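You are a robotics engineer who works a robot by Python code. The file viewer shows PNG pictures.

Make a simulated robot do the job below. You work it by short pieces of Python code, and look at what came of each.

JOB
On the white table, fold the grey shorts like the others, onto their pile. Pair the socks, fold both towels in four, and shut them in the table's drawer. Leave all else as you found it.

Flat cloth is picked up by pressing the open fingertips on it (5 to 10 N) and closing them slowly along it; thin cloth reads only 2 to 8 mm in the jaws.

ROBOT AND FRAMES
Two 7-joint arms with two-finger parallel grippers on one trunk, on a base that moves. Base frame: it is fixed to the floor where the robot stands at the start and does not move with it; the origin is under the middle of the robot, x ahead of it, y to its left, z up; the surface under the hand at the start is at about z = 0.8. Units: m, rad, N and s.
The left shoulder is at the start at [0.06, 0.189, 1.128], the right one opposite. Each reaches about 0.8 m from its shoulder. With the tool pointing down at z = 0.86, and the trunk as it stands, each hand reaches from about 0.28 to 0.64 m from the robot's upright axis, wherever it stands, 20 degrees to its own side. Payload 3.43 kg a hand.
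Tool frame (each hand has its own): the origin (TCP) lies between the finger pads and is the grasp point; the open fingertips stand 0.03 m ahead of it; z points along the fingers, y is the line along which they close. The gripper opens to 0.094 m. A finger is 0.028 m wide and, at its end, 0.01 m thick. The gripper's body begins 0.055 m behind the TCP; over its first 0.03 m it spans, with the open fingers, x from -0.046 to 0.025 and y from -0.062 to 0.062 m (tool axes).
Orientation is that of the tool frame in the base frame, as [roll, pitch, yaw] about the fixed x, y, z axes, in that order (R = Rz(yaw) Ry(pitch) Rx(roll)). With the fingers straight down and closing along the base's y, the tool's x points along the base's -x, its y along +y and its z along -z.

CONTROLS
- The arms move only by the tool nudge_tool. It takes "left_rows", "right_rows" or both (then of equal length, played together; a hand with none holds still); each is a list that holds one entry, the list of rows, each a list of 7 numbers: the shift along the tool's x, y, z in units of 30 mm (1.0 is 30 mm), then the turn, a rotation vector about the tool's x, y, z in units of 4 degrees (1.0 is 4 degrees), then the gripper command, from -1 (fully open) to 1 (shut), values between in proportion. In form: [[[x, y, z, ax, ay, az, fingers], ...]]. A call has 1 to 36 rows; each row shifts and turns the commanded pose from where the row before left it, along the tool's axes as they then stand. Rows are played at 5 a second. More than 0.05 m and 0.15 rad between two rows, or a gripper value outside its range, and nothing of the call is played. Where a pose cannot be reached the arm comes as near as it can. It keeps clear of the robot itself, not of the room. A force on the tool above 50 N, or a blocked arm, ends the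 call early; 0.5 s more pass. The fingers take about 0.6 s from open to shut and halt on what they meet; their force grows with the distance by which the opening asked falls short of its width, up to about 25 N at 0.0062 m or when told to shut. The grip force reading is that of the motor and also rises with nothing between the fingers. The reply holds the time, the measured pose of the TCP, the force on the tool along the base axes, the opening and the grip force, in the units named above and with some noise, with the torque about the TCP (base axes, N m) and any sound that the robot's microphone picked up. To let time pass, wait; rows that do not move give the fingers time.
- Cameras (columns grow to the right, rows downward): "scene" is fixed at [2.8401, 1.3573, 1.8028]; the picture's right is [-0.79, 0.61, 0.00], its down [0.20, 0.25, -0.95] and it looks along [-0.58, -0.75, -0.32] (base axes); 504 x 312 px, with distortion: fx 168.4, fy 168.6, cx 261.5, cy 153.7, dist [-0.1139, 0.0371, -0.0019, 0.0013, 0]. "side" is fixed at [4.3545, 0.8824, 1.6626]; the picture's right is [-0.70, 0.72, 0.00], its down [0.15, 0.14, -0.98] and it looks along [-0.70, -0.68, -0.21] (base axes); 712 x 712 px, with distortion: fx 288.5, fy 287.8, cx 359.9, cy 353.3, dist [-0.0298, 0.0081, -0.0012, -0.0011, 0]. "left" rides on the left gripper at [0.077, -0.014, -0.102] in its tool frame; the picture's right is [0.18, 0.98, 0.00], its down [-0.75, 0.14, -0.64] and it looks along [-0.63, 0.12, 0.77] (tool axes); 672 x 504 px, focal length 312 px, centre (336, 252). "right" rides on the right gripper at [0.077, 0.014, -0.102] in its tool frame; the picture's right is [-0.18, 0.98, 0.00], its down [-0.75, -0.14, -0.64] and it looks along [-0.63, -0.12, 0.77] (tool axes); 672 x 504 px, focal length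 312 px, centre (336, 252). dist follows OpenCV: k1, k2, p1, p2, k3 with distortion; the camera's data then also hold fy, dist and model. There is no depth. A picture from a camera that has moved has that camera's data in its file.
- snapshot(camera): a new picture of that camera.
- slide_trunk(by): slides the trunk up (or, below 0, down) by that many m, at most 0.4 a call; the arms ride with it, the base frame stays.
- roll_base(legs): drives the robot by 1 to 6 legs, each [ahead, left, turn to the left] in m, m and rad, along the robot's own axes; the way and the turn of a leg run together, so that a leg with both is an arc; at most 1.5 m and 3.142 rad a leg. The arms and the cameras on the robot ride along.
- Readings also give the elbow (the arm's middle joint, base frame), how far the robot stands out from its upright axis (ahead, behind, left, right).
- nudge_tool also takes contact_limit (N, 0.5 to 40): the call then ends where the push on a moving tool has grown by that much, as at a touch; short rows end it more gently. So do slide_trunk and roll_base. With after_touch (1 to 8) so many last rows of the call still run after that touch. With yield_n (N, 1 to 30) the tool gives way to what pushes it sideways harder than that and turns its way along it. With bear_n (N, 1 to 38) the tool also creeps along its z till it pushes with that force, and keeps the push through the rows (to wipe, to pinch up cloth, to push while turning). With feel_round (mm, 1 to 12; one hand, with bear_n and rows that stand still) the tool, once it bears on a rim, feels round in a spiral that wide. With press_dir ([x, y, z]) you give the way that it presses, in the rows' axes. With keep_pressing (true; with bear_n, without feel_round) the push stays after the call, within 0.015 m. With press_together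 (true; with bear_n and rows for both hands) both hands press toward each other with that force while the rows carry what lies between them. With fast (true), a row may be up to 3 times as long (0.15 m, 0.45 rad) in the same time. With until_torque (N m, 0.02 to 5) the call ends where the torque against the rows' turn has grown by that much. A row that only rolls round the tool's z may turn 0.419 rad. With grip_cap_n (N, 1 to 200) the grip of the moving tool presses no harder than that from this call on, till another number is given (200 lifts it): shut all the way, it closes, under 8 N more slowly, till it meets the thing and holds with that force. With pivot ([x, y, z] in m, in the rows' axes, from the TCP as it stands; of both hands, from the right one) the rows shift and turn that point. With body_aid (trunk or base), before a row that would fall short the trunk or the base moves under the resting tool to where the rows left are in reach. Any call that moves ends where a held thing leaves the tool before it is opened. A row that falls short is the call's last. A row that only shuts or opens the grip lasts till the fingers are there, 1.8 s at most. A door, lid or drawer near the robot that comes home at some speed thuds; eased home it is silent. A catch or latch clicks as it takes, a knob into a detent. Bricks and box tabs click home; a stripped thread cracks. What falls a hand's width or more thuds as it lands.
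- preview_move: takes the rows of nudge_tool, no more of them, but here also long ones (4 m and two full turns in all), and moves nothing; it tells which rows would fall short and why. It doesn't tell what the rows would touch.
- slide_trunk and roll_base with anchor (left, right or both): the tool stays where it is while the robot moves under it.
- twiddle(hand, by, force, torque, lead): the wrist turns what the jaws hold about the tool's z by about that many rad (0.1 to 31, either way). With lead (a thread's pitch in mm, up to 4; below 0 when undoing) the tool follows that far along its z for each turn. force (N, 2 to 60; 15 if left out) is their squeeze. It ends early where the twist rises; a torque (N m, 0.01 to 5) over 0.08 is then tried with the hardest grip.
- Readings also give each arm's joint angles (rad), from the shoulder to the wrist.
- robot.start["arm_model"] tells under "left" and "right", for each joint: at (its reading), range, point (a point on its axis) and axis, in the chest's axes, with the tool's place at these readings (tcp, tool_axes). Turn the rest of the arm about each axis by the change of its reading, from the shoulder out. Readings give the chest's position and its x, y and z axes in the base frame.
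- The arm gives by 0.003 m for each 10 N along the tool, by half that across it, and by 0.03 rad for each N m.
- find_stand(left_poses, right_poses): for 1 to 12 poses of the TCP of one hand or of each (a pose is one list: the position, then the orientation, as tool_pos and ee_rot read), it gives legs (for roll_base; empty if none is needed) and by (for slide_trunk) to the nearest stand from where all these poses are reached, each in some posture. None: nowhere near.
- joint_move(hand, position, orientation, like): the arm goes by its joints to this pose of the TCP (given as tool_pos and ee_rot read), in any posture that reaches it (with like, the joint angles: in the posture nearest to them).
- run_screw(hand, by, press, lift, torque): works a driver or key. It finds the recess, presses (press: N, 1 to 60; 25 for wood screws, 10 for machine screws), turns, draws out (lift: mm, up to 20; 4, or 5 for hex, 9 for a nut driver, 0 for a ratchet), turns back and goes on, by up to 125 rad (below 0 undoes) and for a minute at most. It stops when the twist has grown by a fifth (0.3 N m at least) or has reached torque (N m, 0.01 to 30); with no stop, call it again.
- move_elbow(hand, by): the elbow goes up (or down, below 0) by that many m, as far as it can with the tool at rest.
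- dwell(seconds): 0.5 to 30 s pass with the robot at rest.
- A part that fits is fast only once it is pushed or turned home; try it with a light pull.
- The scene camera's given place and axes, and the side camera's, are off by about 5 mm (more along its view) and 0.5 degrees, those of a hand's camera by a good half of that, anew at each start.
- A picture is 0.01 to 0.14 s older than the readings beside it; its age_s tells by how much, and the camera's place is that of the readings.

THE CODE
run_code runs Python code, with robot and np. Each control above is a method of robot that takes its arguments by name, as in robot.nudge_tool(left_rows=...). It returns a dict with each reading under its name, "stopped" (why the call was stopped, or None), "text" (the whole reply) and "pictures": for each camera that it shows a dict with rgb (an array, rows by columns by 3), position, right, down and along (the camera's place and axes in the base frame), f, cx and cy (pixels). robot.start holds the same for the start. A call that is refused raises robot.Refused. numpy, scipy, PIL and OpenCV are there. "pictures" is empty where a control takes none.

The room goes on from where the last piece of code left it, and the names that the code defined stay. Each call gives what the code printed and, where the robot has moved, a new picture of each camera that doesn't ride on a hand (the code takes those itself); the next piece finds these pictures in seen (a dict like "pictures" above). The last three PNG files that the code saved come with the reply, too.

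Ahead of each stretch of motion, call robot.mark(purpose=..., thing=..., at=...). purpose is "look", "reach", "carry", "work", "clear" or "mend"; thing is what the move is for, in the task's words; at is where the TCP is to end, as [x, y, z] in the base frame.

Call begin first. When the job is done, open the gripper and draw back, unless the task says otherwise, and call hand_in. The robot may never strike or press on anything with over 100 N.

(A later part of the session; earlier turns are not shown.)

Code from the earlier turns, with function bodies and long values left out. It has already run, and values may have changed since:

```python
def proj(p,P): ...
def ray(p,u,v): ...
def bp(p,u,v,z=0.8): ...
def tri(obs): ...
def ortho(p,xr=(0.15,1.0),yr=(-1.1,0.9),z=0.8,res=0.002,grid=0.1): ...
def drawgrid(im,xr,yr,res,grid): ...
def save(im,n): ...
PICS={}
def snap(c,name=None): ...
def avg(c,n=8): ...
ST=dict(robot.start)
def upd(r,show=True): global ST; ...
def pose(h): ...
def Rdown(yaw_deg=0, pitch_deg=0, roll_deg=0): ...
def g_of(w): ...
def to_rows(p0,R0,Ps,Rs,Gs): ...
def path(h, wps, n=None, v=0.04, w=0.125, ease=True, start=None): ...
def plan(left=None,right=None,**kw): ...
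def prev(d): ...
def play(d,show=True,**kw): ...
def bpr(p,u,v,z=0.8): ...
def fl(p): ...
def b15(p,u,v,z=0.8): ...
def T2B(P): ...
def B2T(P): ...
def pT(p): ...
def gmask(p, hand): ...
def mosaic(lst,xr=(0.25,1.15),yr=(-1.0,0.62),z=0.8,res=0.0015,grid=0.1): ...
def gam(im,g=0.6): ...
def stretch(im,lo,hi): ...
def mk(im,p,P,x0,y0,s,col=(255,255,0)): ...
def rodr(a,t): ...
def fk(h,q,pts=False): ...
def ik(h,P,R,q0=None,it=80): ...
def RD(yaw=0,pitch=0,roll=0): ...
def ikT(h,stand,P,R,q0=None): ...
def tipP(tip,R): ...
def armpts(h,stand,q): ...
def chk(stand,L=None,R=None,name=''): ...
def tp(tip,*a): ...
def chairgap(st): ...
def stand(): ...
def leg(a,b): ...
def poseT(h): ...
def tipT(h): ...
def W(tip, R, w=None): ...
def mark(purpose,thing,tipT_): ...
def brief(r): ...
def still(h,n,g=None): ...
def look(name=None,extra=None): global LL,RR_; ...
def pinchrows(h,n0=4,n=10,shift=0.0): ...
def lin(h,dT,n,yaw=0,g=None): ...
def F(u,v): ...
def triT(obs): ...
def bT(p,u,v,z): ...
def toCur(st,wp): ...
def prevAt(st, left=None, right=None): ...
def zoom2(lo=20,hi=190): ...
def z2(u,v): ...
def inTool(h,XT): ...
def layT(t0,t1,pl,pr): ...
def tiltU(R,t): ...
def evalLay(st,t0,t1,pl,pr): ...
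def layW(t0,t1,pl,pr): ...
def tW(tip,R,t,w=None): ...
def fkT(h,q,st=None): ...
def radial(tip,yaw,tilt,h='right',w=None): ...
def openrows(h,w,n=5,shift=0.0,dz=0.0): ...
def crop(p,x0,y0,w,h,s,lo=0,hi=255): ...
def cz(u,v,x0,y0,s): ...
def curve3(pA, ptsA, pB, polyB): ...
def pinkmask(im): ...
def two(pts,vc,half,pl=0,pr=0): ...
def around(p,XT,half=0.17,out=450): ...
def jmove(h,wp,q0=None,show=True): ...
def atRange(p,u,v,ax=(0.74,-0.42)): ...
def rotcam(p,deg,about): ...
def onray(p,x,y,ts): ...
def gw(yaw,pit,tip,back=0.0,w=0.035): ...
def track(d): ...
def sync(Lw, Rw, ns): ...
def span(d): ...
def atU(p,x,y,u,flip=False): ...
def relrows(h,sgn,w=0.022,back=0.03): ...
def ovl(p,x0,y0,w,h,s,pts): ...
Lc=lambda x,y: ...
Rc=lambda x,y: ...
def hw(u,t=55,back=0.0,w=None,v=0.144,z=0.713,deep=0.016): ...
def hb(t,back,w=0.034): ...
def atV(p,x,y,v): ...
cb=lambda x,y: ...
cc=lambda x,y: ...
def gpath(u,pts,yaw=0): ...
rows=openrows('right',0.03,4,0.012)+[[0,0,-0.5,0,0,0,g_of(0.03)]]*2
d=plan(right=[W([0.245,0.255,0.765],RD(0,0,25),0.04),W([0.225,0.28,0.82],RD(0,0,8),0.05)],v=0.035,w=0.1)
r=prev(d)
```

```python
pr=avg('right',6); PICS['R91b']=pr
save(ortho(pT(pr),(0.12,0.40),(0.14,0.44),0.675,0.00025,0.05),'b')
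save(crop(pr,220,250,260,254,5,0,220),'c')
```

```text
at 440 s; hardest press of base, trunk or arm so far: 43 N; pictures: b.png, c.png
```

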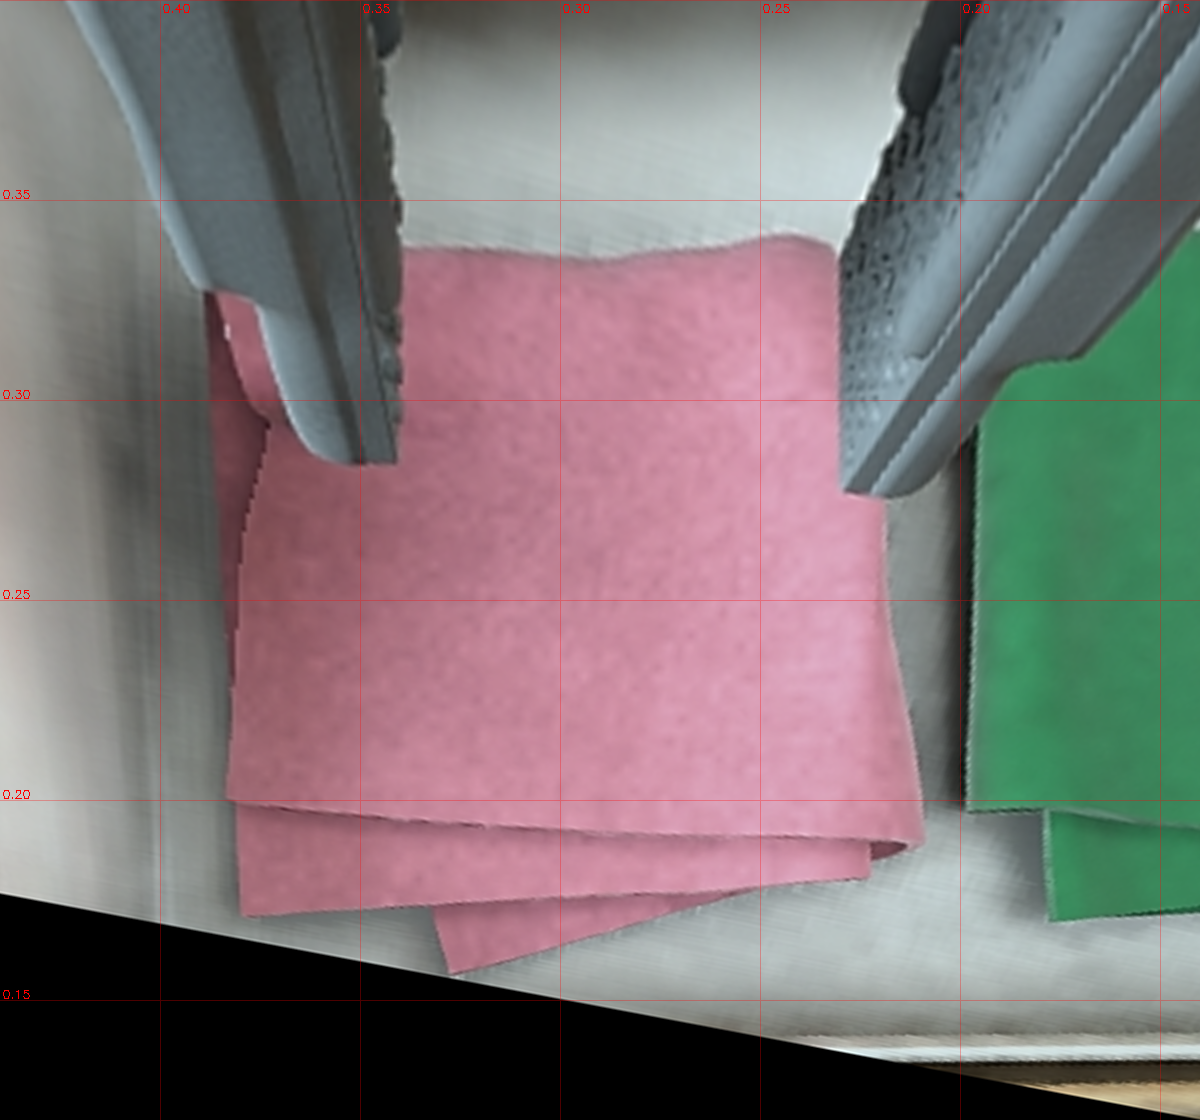

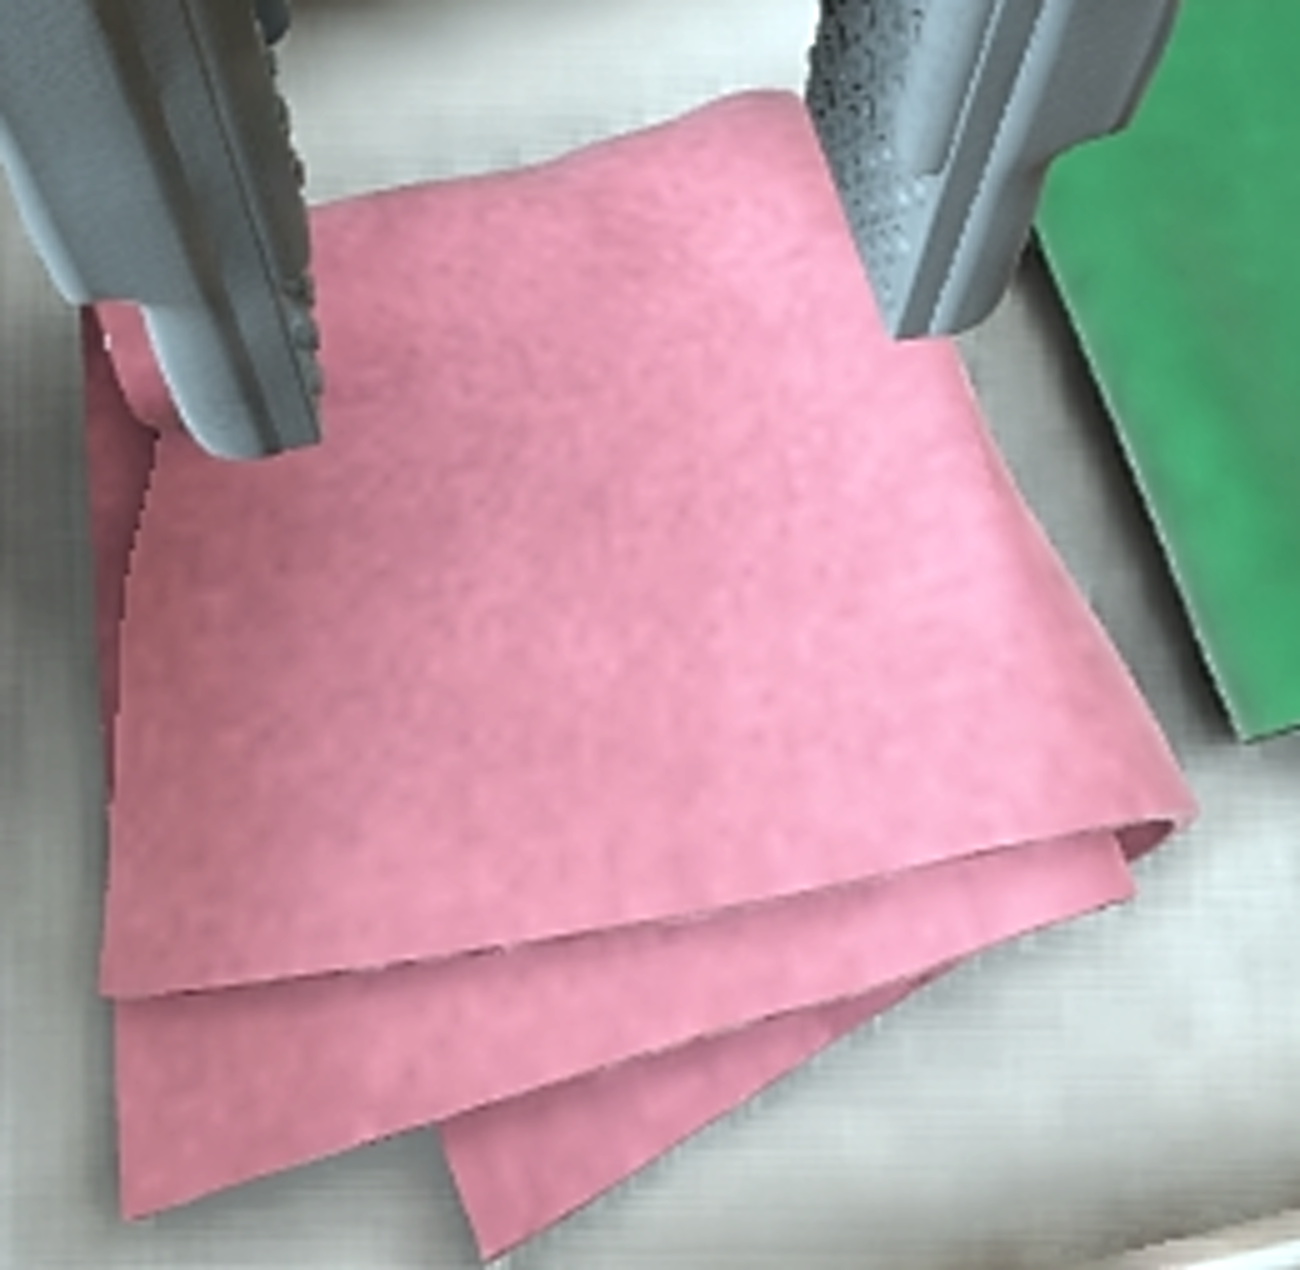

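```python
mark('mend','pink towel',[0.195,0.379,0.68])
d=plan(right=[W([0.205,0.35,0.765],RD(0,-10,0),0.01),W([0.195,0.379,0.705],RD(0,-15,0),0.0)],v=0.03,w=0.1); r=prev(d)
if 'every row' in r['text']:
    play(d); print(ST['right_joint angles'])
look('92')
pr=avg('right',4); PICS['R92a']=pr
save(ortho(pT(pr),(0.12,0.40),(0.14,0.44),0.679,0.00025,0.05),'b')
```

```text
7 rows; every row is in reach
t 442.1 stopped: None stand [-0.126  0.308  0.026  1.238]
  left tipT [0.2498 0.7202 1.0403] z [-0. -0. -1.] y [-0.43  0.9  -0.  ] F [-0.  -0.4 -0.7] open 0.0074 gf 10.3
  right tipT [0.1943 0.3794 0.7042] z [-0.26 -0.   -0.97] y [-0.  1. -0.] F [ 0.3 -0.6  0.2] open 0.0 gf 19.5
[-0.682, 1.646, -0.037, 1.29, 0.363, 0.475, 0.339]
at 442 s; hardest press of base, trunk or arm so far: 43 N; pictures: scene, side, a.png, b.png
```

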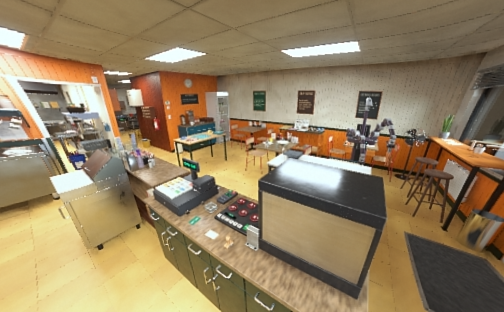

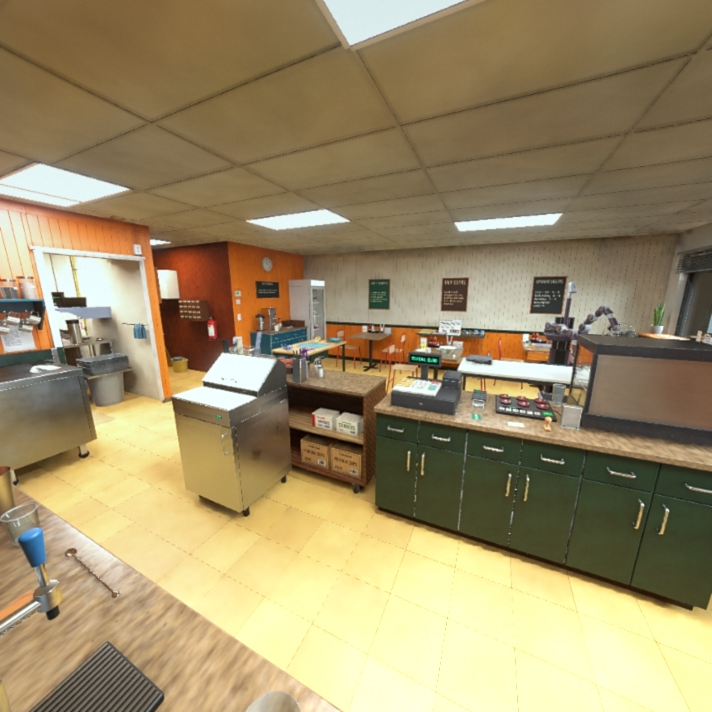

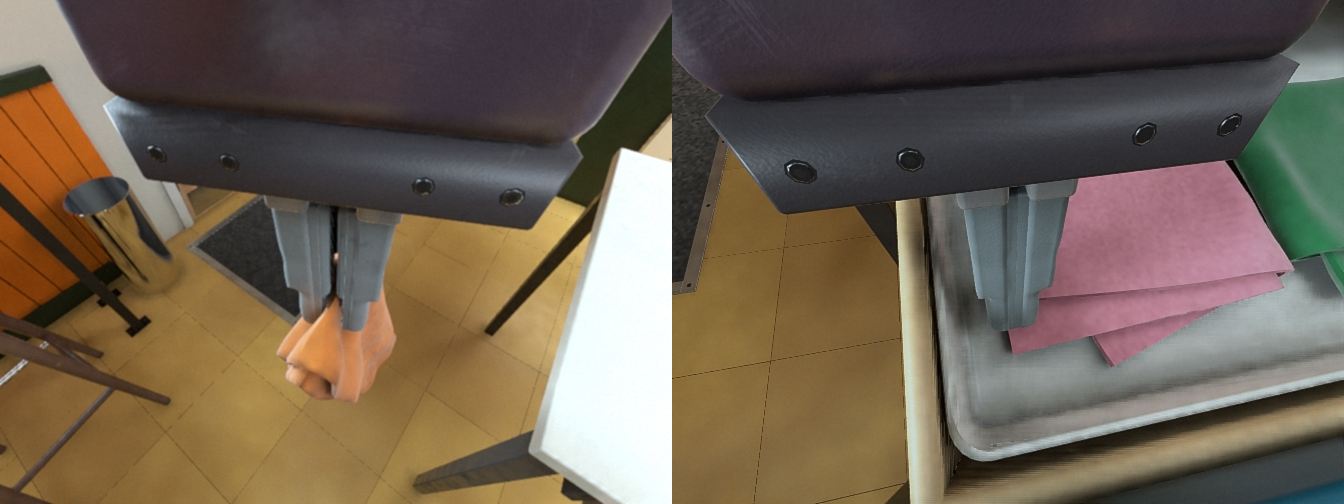

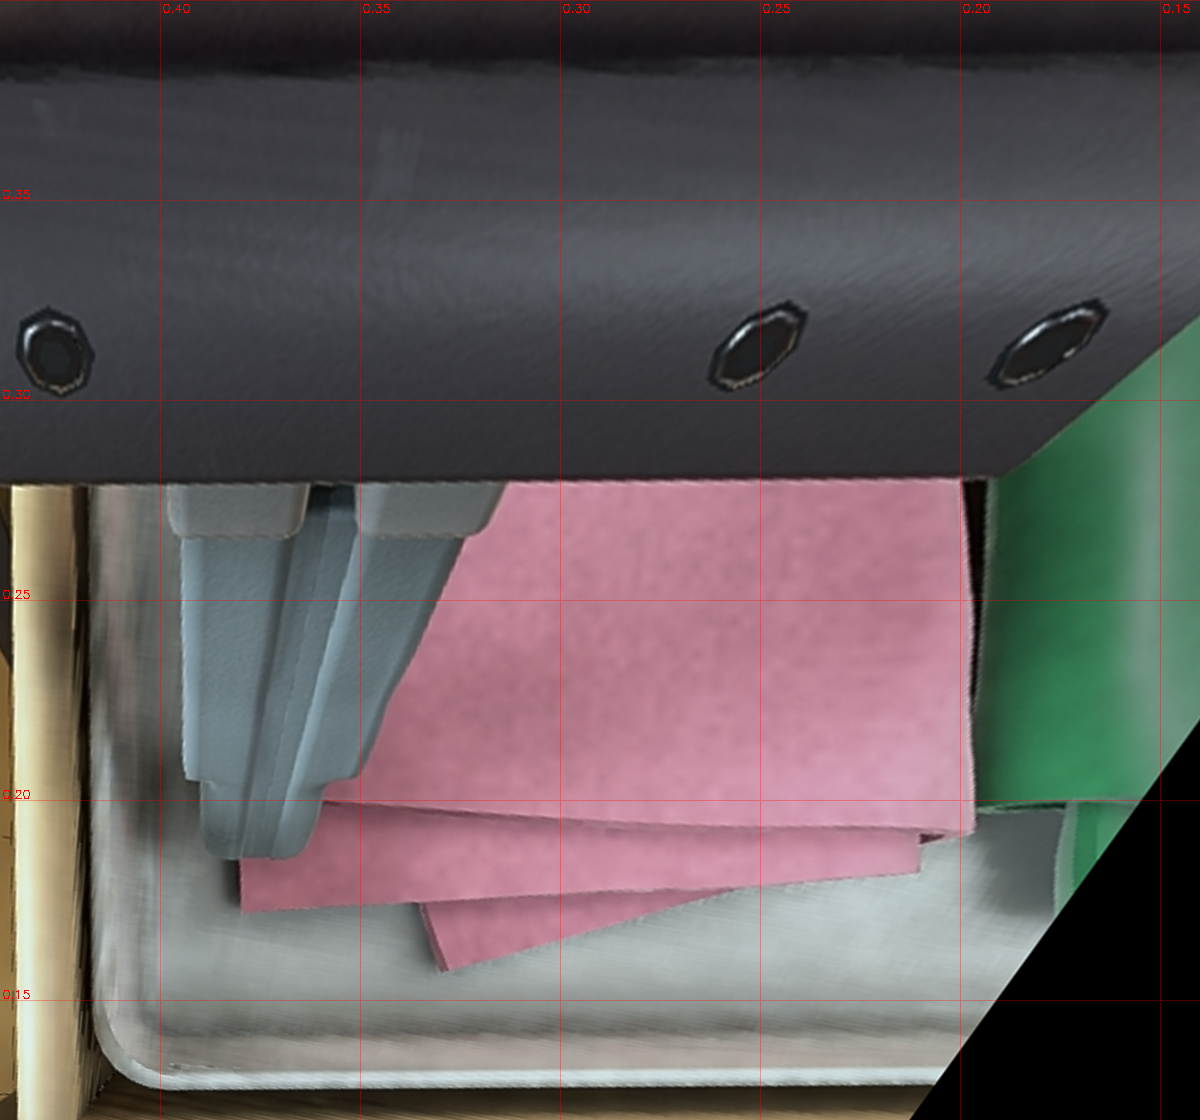

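```python
dn=lin('right',[0.001,-0.003,-0.017],2)
r=prev({'right':dn+lin('right',[-0.012,-0.034,-0.006],8)})
if 'every row' in r['text']:
    play({'right':dn},False); print(ST['right_joint angles'],ST['right_ft_force'])
    r=play({'right':still('right',3)+lin('right',[-0.012,-0.033,0],9)},bear_n=3)
    look('93')
    pr=avg('right',4); PICS['R93a']=pr
    save(ortho(pT(pr),(0.12,0.32),(0.14,0.44),0.679,0.00025,0.05),'b')
```

```text
10 rows; every row is in reach
[-0.675, 1.7, -0.038, 1.232, 0.36, 0.478, 0.335] [0.5, -0.1, 0.4]
t 446.1 stopped: None stand [-0.126  0.308  0.026  1.238]
  left tipT [0.2499 0.7202 1.0402] z [-0. -0. -1.] y [-0.43  0.9  -0.  ] F [-0.2 -0.3 -0.8] open 0.0074 gf 9.7
  right tipT [0.1826 0.3433 0.6838] z [-0.26  0.   -0.97] y [0. 1. 0.] F [ 0.5 -0.1  1.1] open 0.0 gf 19.5
at 446 s; hardest press of base, trunk or arm so far: 43 N; pictures: scene, side, a.png, b.png
```

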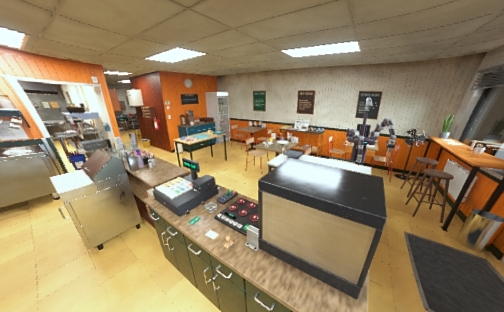

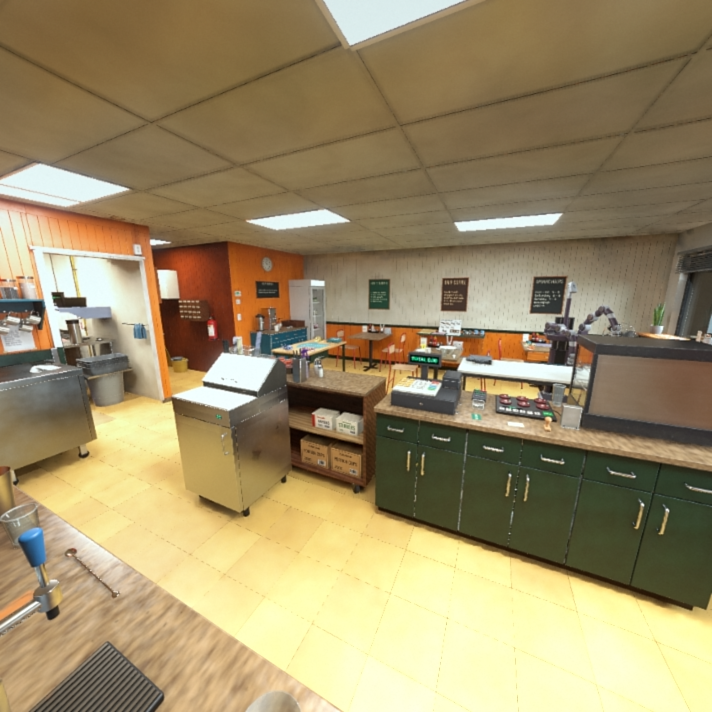

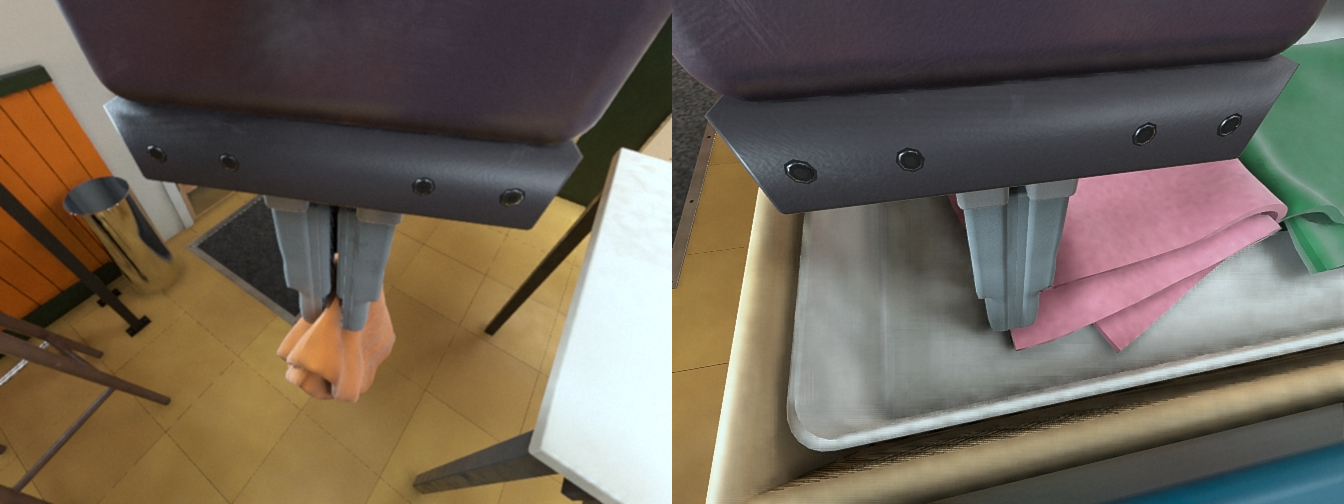

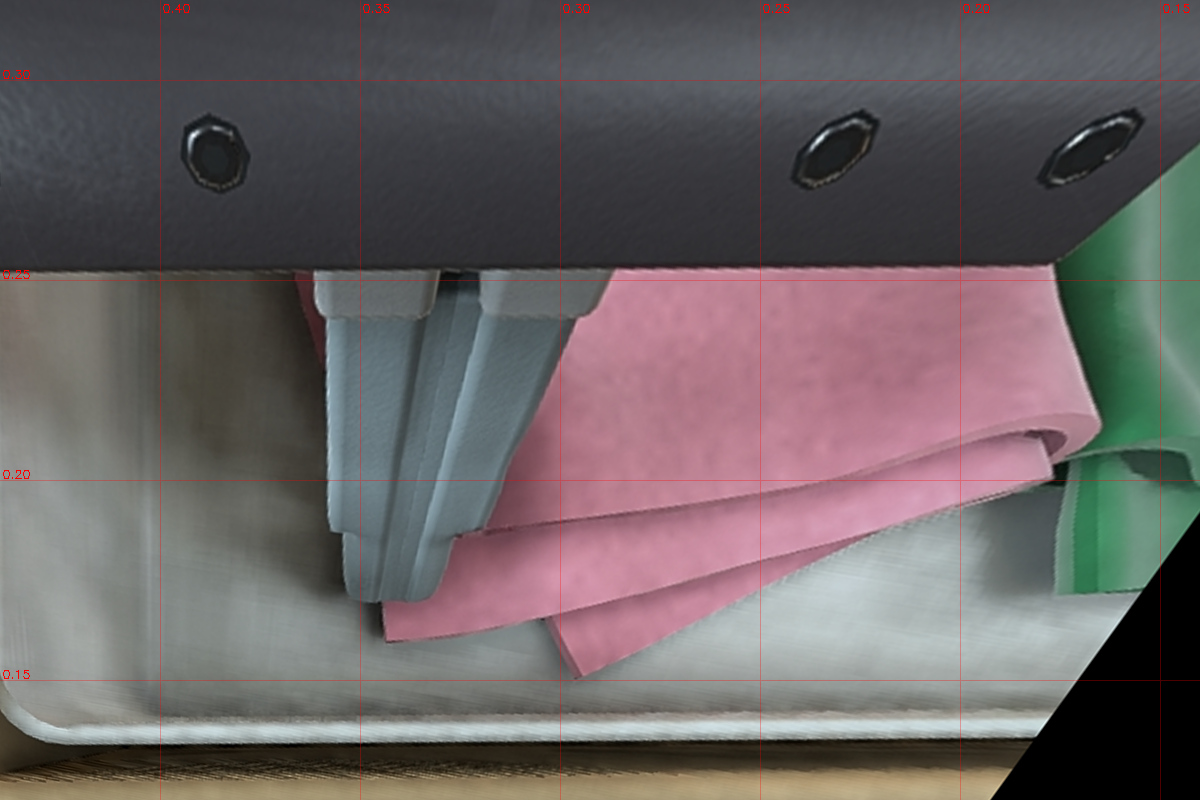

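```python
r=play({'right':still('right',1)+lin('right',[0.02,0.028,0],8)},bear_n=3)
look('94a')
d=plan(right=[W([0.205,0.368,0.715],RD(-10,-12,0),0.008),W([0.235,0.355,0.775],RD(-78,0,0),0.045)],v=0.03,w=0.12); r=prev(d)
if 'every row' in r['text']:
    play(d); print(ST['right_joint angles'])
look('94')
pr=avg('right',4); PICS['R94b']=pr
save(ortho(pT(pr),(0.12,0.40),(0.10,0.44),0.681,0.00025,0.05),'b')
```

```text
t 448.4 stopped: None stand [-0.126  0.308  0.026  1.238]
  left tipT [0.2498 0.7201 1.0403] z [-0. -0. -1.] y [-0.43  0.9  -0.  ] F [-0.1 -0.5 -0.3] open 0.0074 gf 9.7
  right tipT [0.2013 0.3709 0.6815] z [-0.26 -0.   -0.97] y [-0.  1. -0.] F [-0.6 -1.2  4.5] open 0.0 gf 19.4
13 rows; every row is in reach
t 451.5 stopped: None stand [-0.126  0.308  0.026  1.238]
  left tipT [0.2499 0.7202 1.0402] z [-0. -0. -1.] y [-0.43  0.9  -0.  ] F [-0.2 -0.3 -0.6] open 0.0074 gf 9.6
  right tipT [0.2351 0.3557 0.7737] z [-0.01  0.   -1.  ] y [ 0.98  0.21 -0.01] F [ 0.2 -0.6  0. ] open 0.0459 gf 0.0
[-0.663, 1.384, -0.066, 1.71, 0.051, 0.115, 1.974]
at 452 s; hardest press of base, trunk or arm so far: 43 N; pictures: scene, side, a.png, b.png
```

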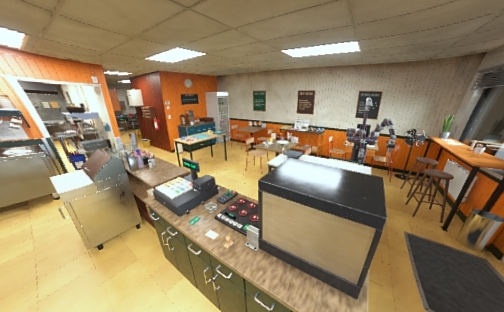

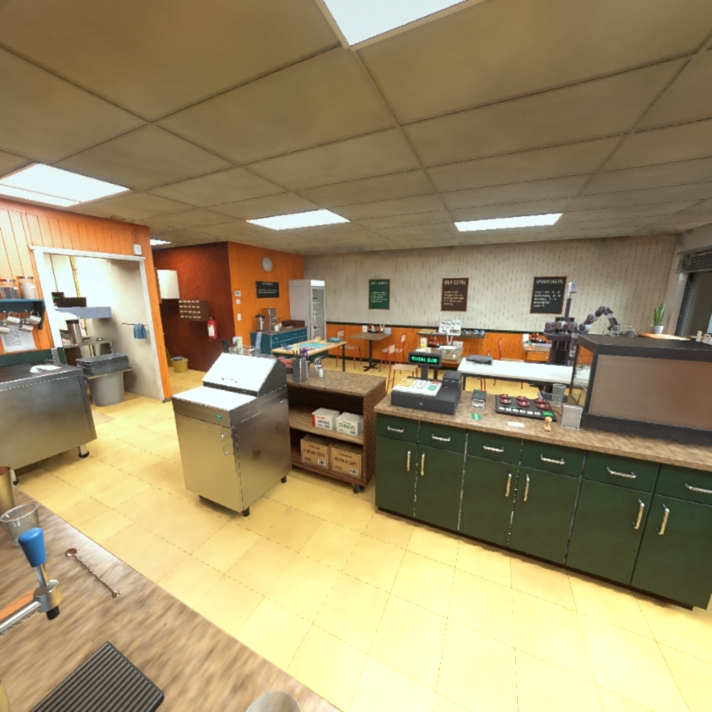

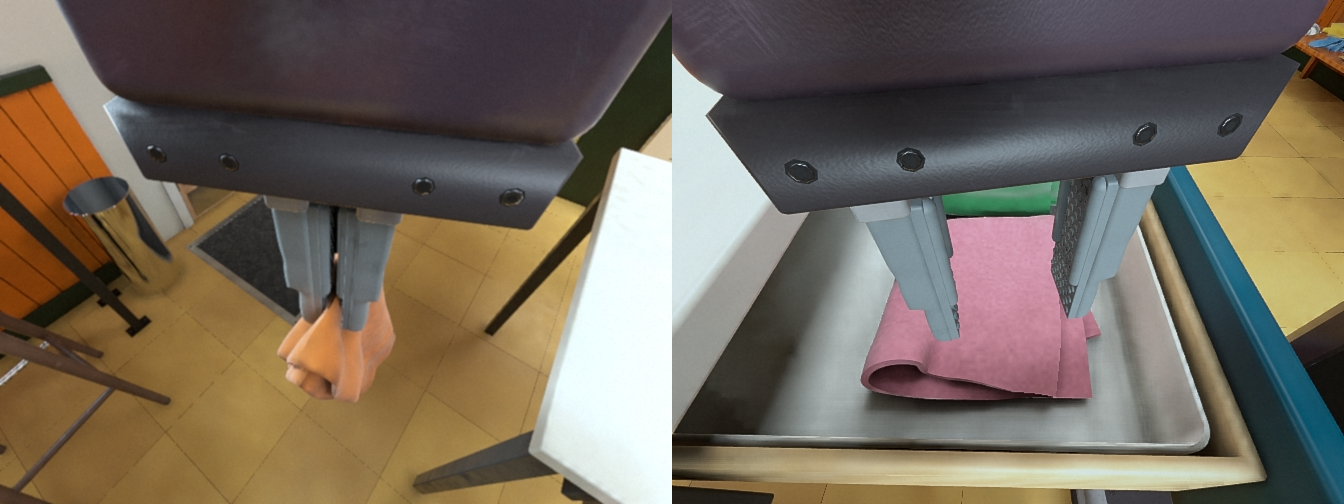

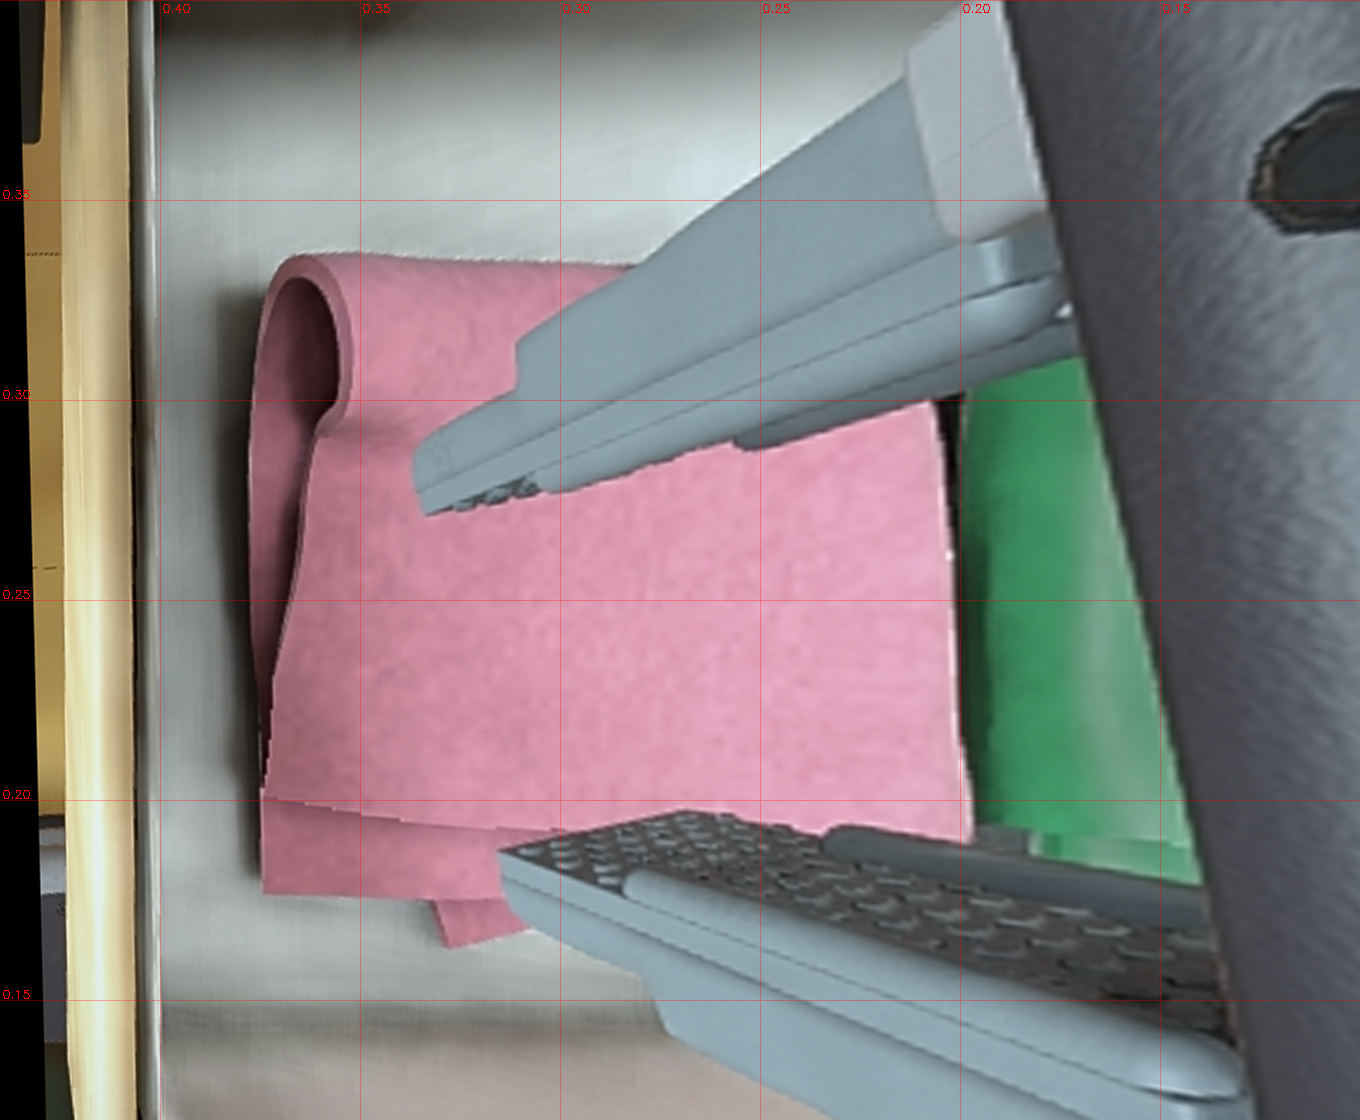

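```python
mark('mend','pink towel',[0.228,0.371,0.68])
d=plan(right=[W([0.228,0.371,0.72],RD(-82),0.041),W([0.228,0.371,0.689],RD(-82),0.041)],v=0.025); r=prev(d)
if 'every row' in r['text']:
    play(d); print(ST['right_joint angles']); look('95a')
    save(crop(RR_,180,230,300,220,4,0,220),'b')
```

```text
5 rows; every row is in reach
t 453.3 stopped: None stand [-0.126  0.308  0.026  1.238]
  left tipT [0.2498 0.7203 1.0403] z [-0. -0. -1.] y [-0.43  0.9  -0.  ] F [-0.3 -0.2 -0.4] open 0.0074 gf 9.5
  right tipT [0.2282 0.3699 0.6888] z [ 0.01 -0.   -1.  ] y [0.99 0.14 0.01] F [ 0.1 -0.6  0.2] open 0.04 gf 0.1
[-0.709, 1.653, -0.063, 1.421, -0.044, 0.124, 2.187]
at 453 s; hardest press of base, trunk or arm so far: 43 N; pictures: scene, side, a.png, b.png
```

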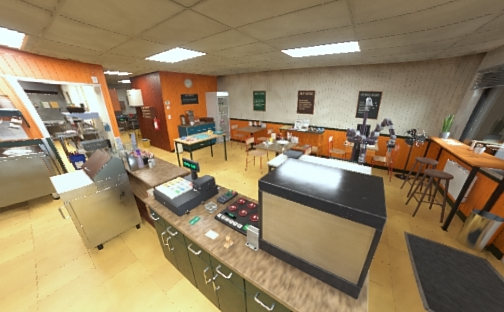

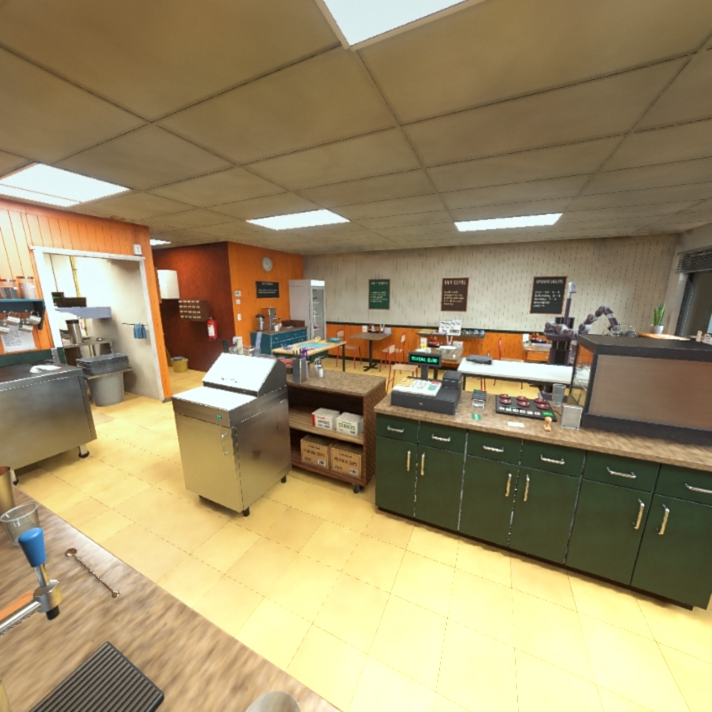

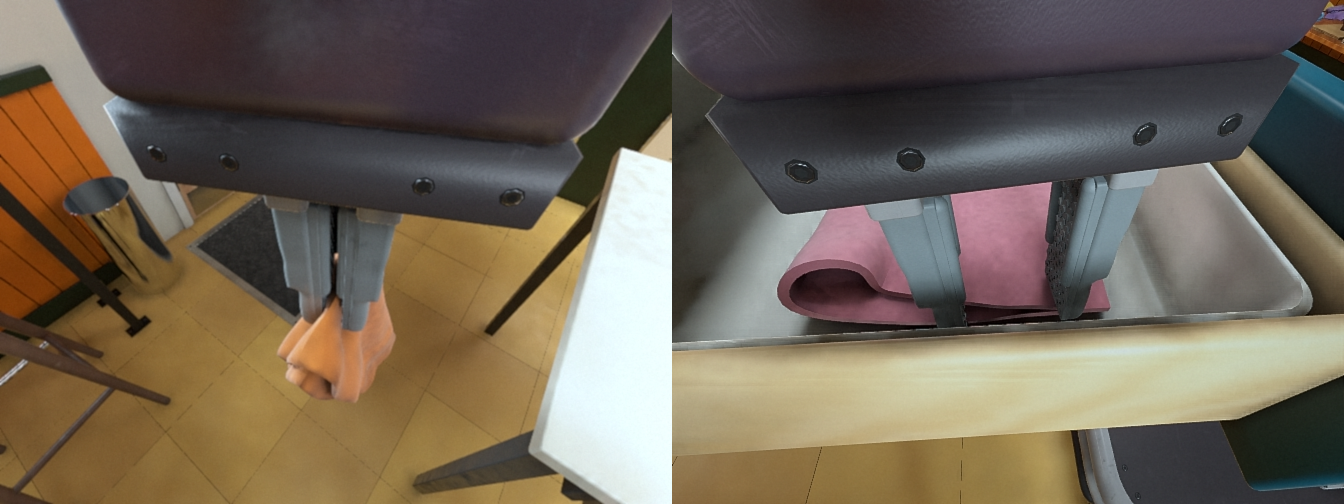

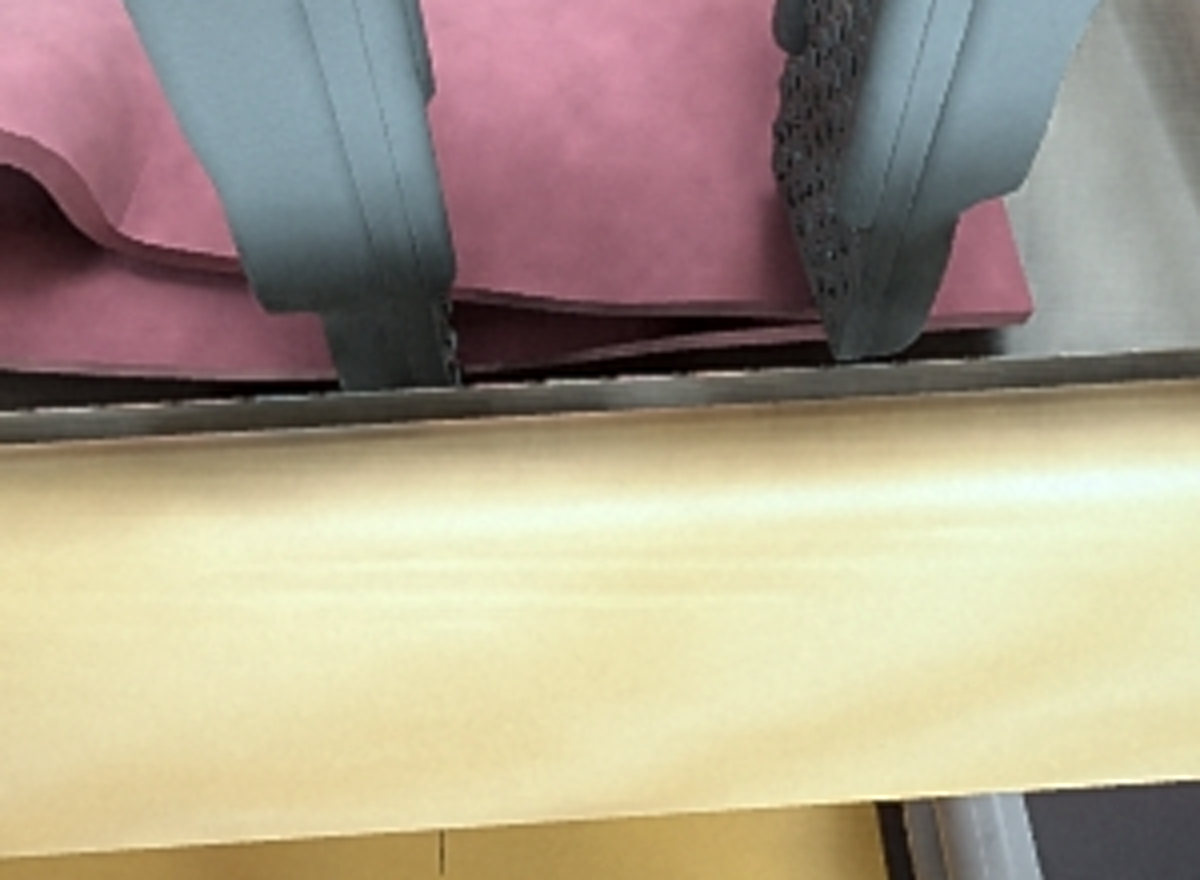

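```python
r=play({'right':pinchrows('right',3,8,0.013)},bear_n=6)
look('95')
save(crop(RR_,100,200,400,170,3.5,0,220),'b')
```

```text
t 456.1 stopped: None stand [-0.126  0.308  0.026  1.238]
  left tipT [0.2497 0.7202 1.0403] z [-0. -0. -1.] y [-0.43  0.9  -0.  ] F [-0.  -0.4 -0.5] open 0.0074 gf 10.2
  right tipT [0.2414 0.3719 0.68  ] z [ 0. -0. -1.] y [0.99 0.14 0.  ] F [-1.3 -0.2  5. ] open 0.004 gf 25.1
at 457 s; hardest press of base, trunk or arm so far: 43 N; pictures: scene, side, a.png, b.png
```

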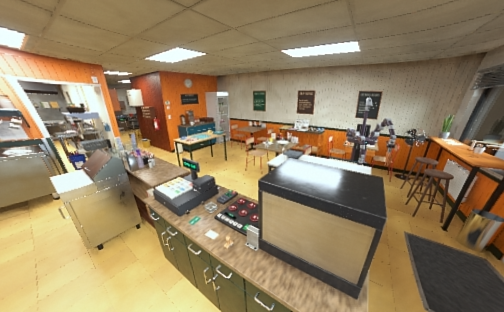

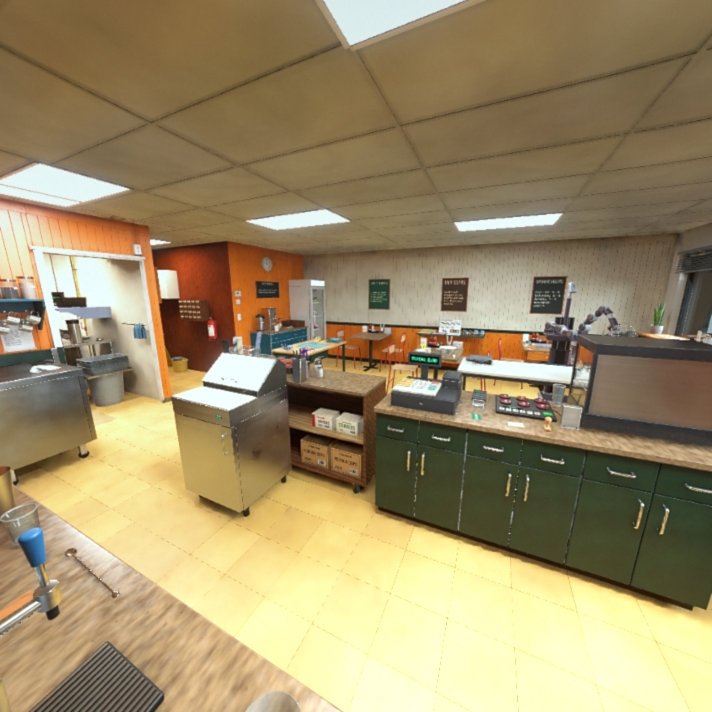

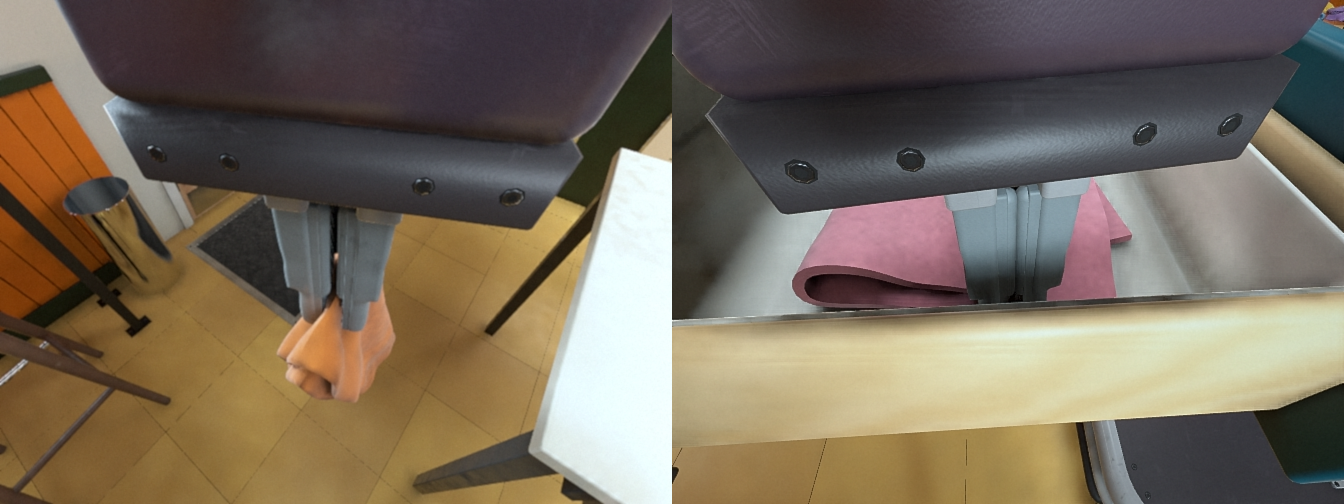

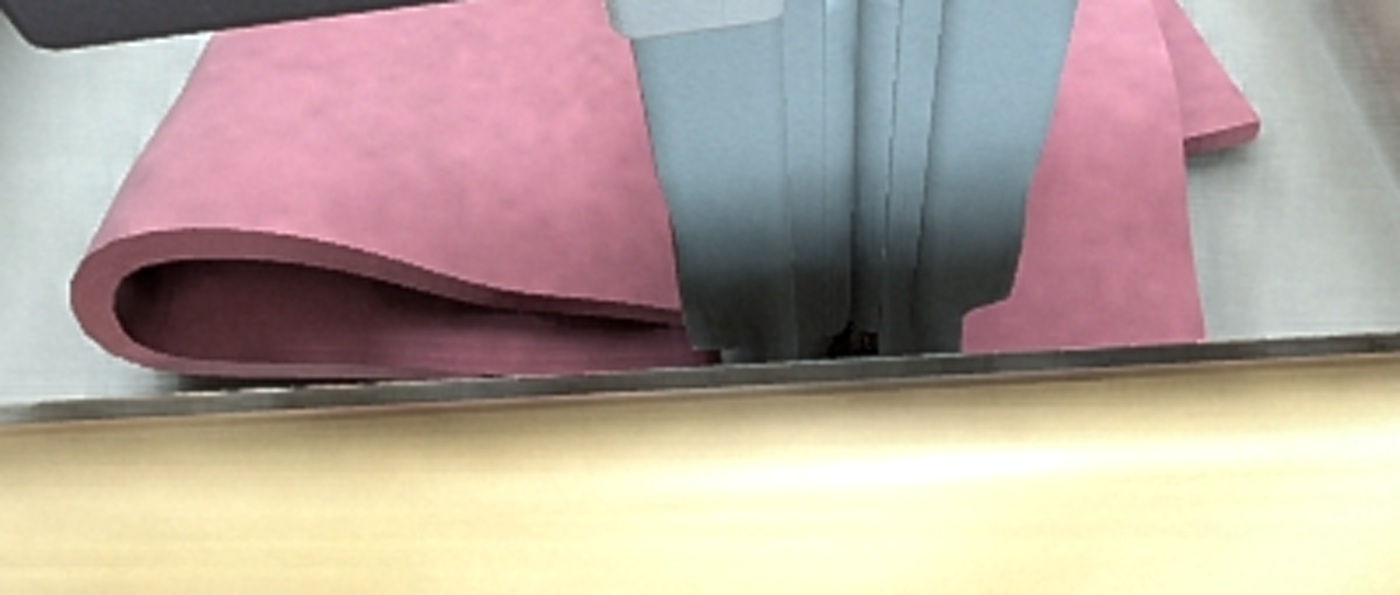

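```python
pr=avg('right',4); PICS['R95b']=pr
print('L2 edge',bT(pr,442,295,0.677),bT(pr,438,243,0.68),'bottom corner',bT(pr,459,236,0.679),'loop',bT(pr,122,285,0.685))
d=plan(right=[W([0.241,0.365,0.70],RD(-82,-4)),W([0.241,0.352,0.725],RD(-81,-12))],v=0.015,w=0.06); r=prev(d)
if 'every row' in r['text']: play(d)
look('96')
save(crop(RR_,130,200,380,230,3.5,0,220),'b')
```

```text
L2 edge [0.1869 0.3702 0.677 ] [0.1812 0.3381 0.68  ] bottom corner [0.1672 0.3325 0.679 ] loop [0.3441 0.3613 0.685 ]
5 rows; every row is in reach
t 458.9 stopped: None stand [-0.126  0.308  0.026  1.238]
  left tipT [0.2499 0.7202 1.0402] z [-0. -0. -1.] y [-0.43  0.9  -0.  ] F [-0.2 -0.2 -0.7] open 0.0074 gf 10.1
  right tipT [0.2403 0.3518 0.7229] z [-0.04  0.21 -0.98] y [ 0.99  0.16 -0.  ] F [ 0.2 -0.4 -0.3] open 0.0039 gf 24.8
at 459 s; hardest press of base, trunk or arm so far: 43 N; pictures: scene, side, a.png, b.png
```

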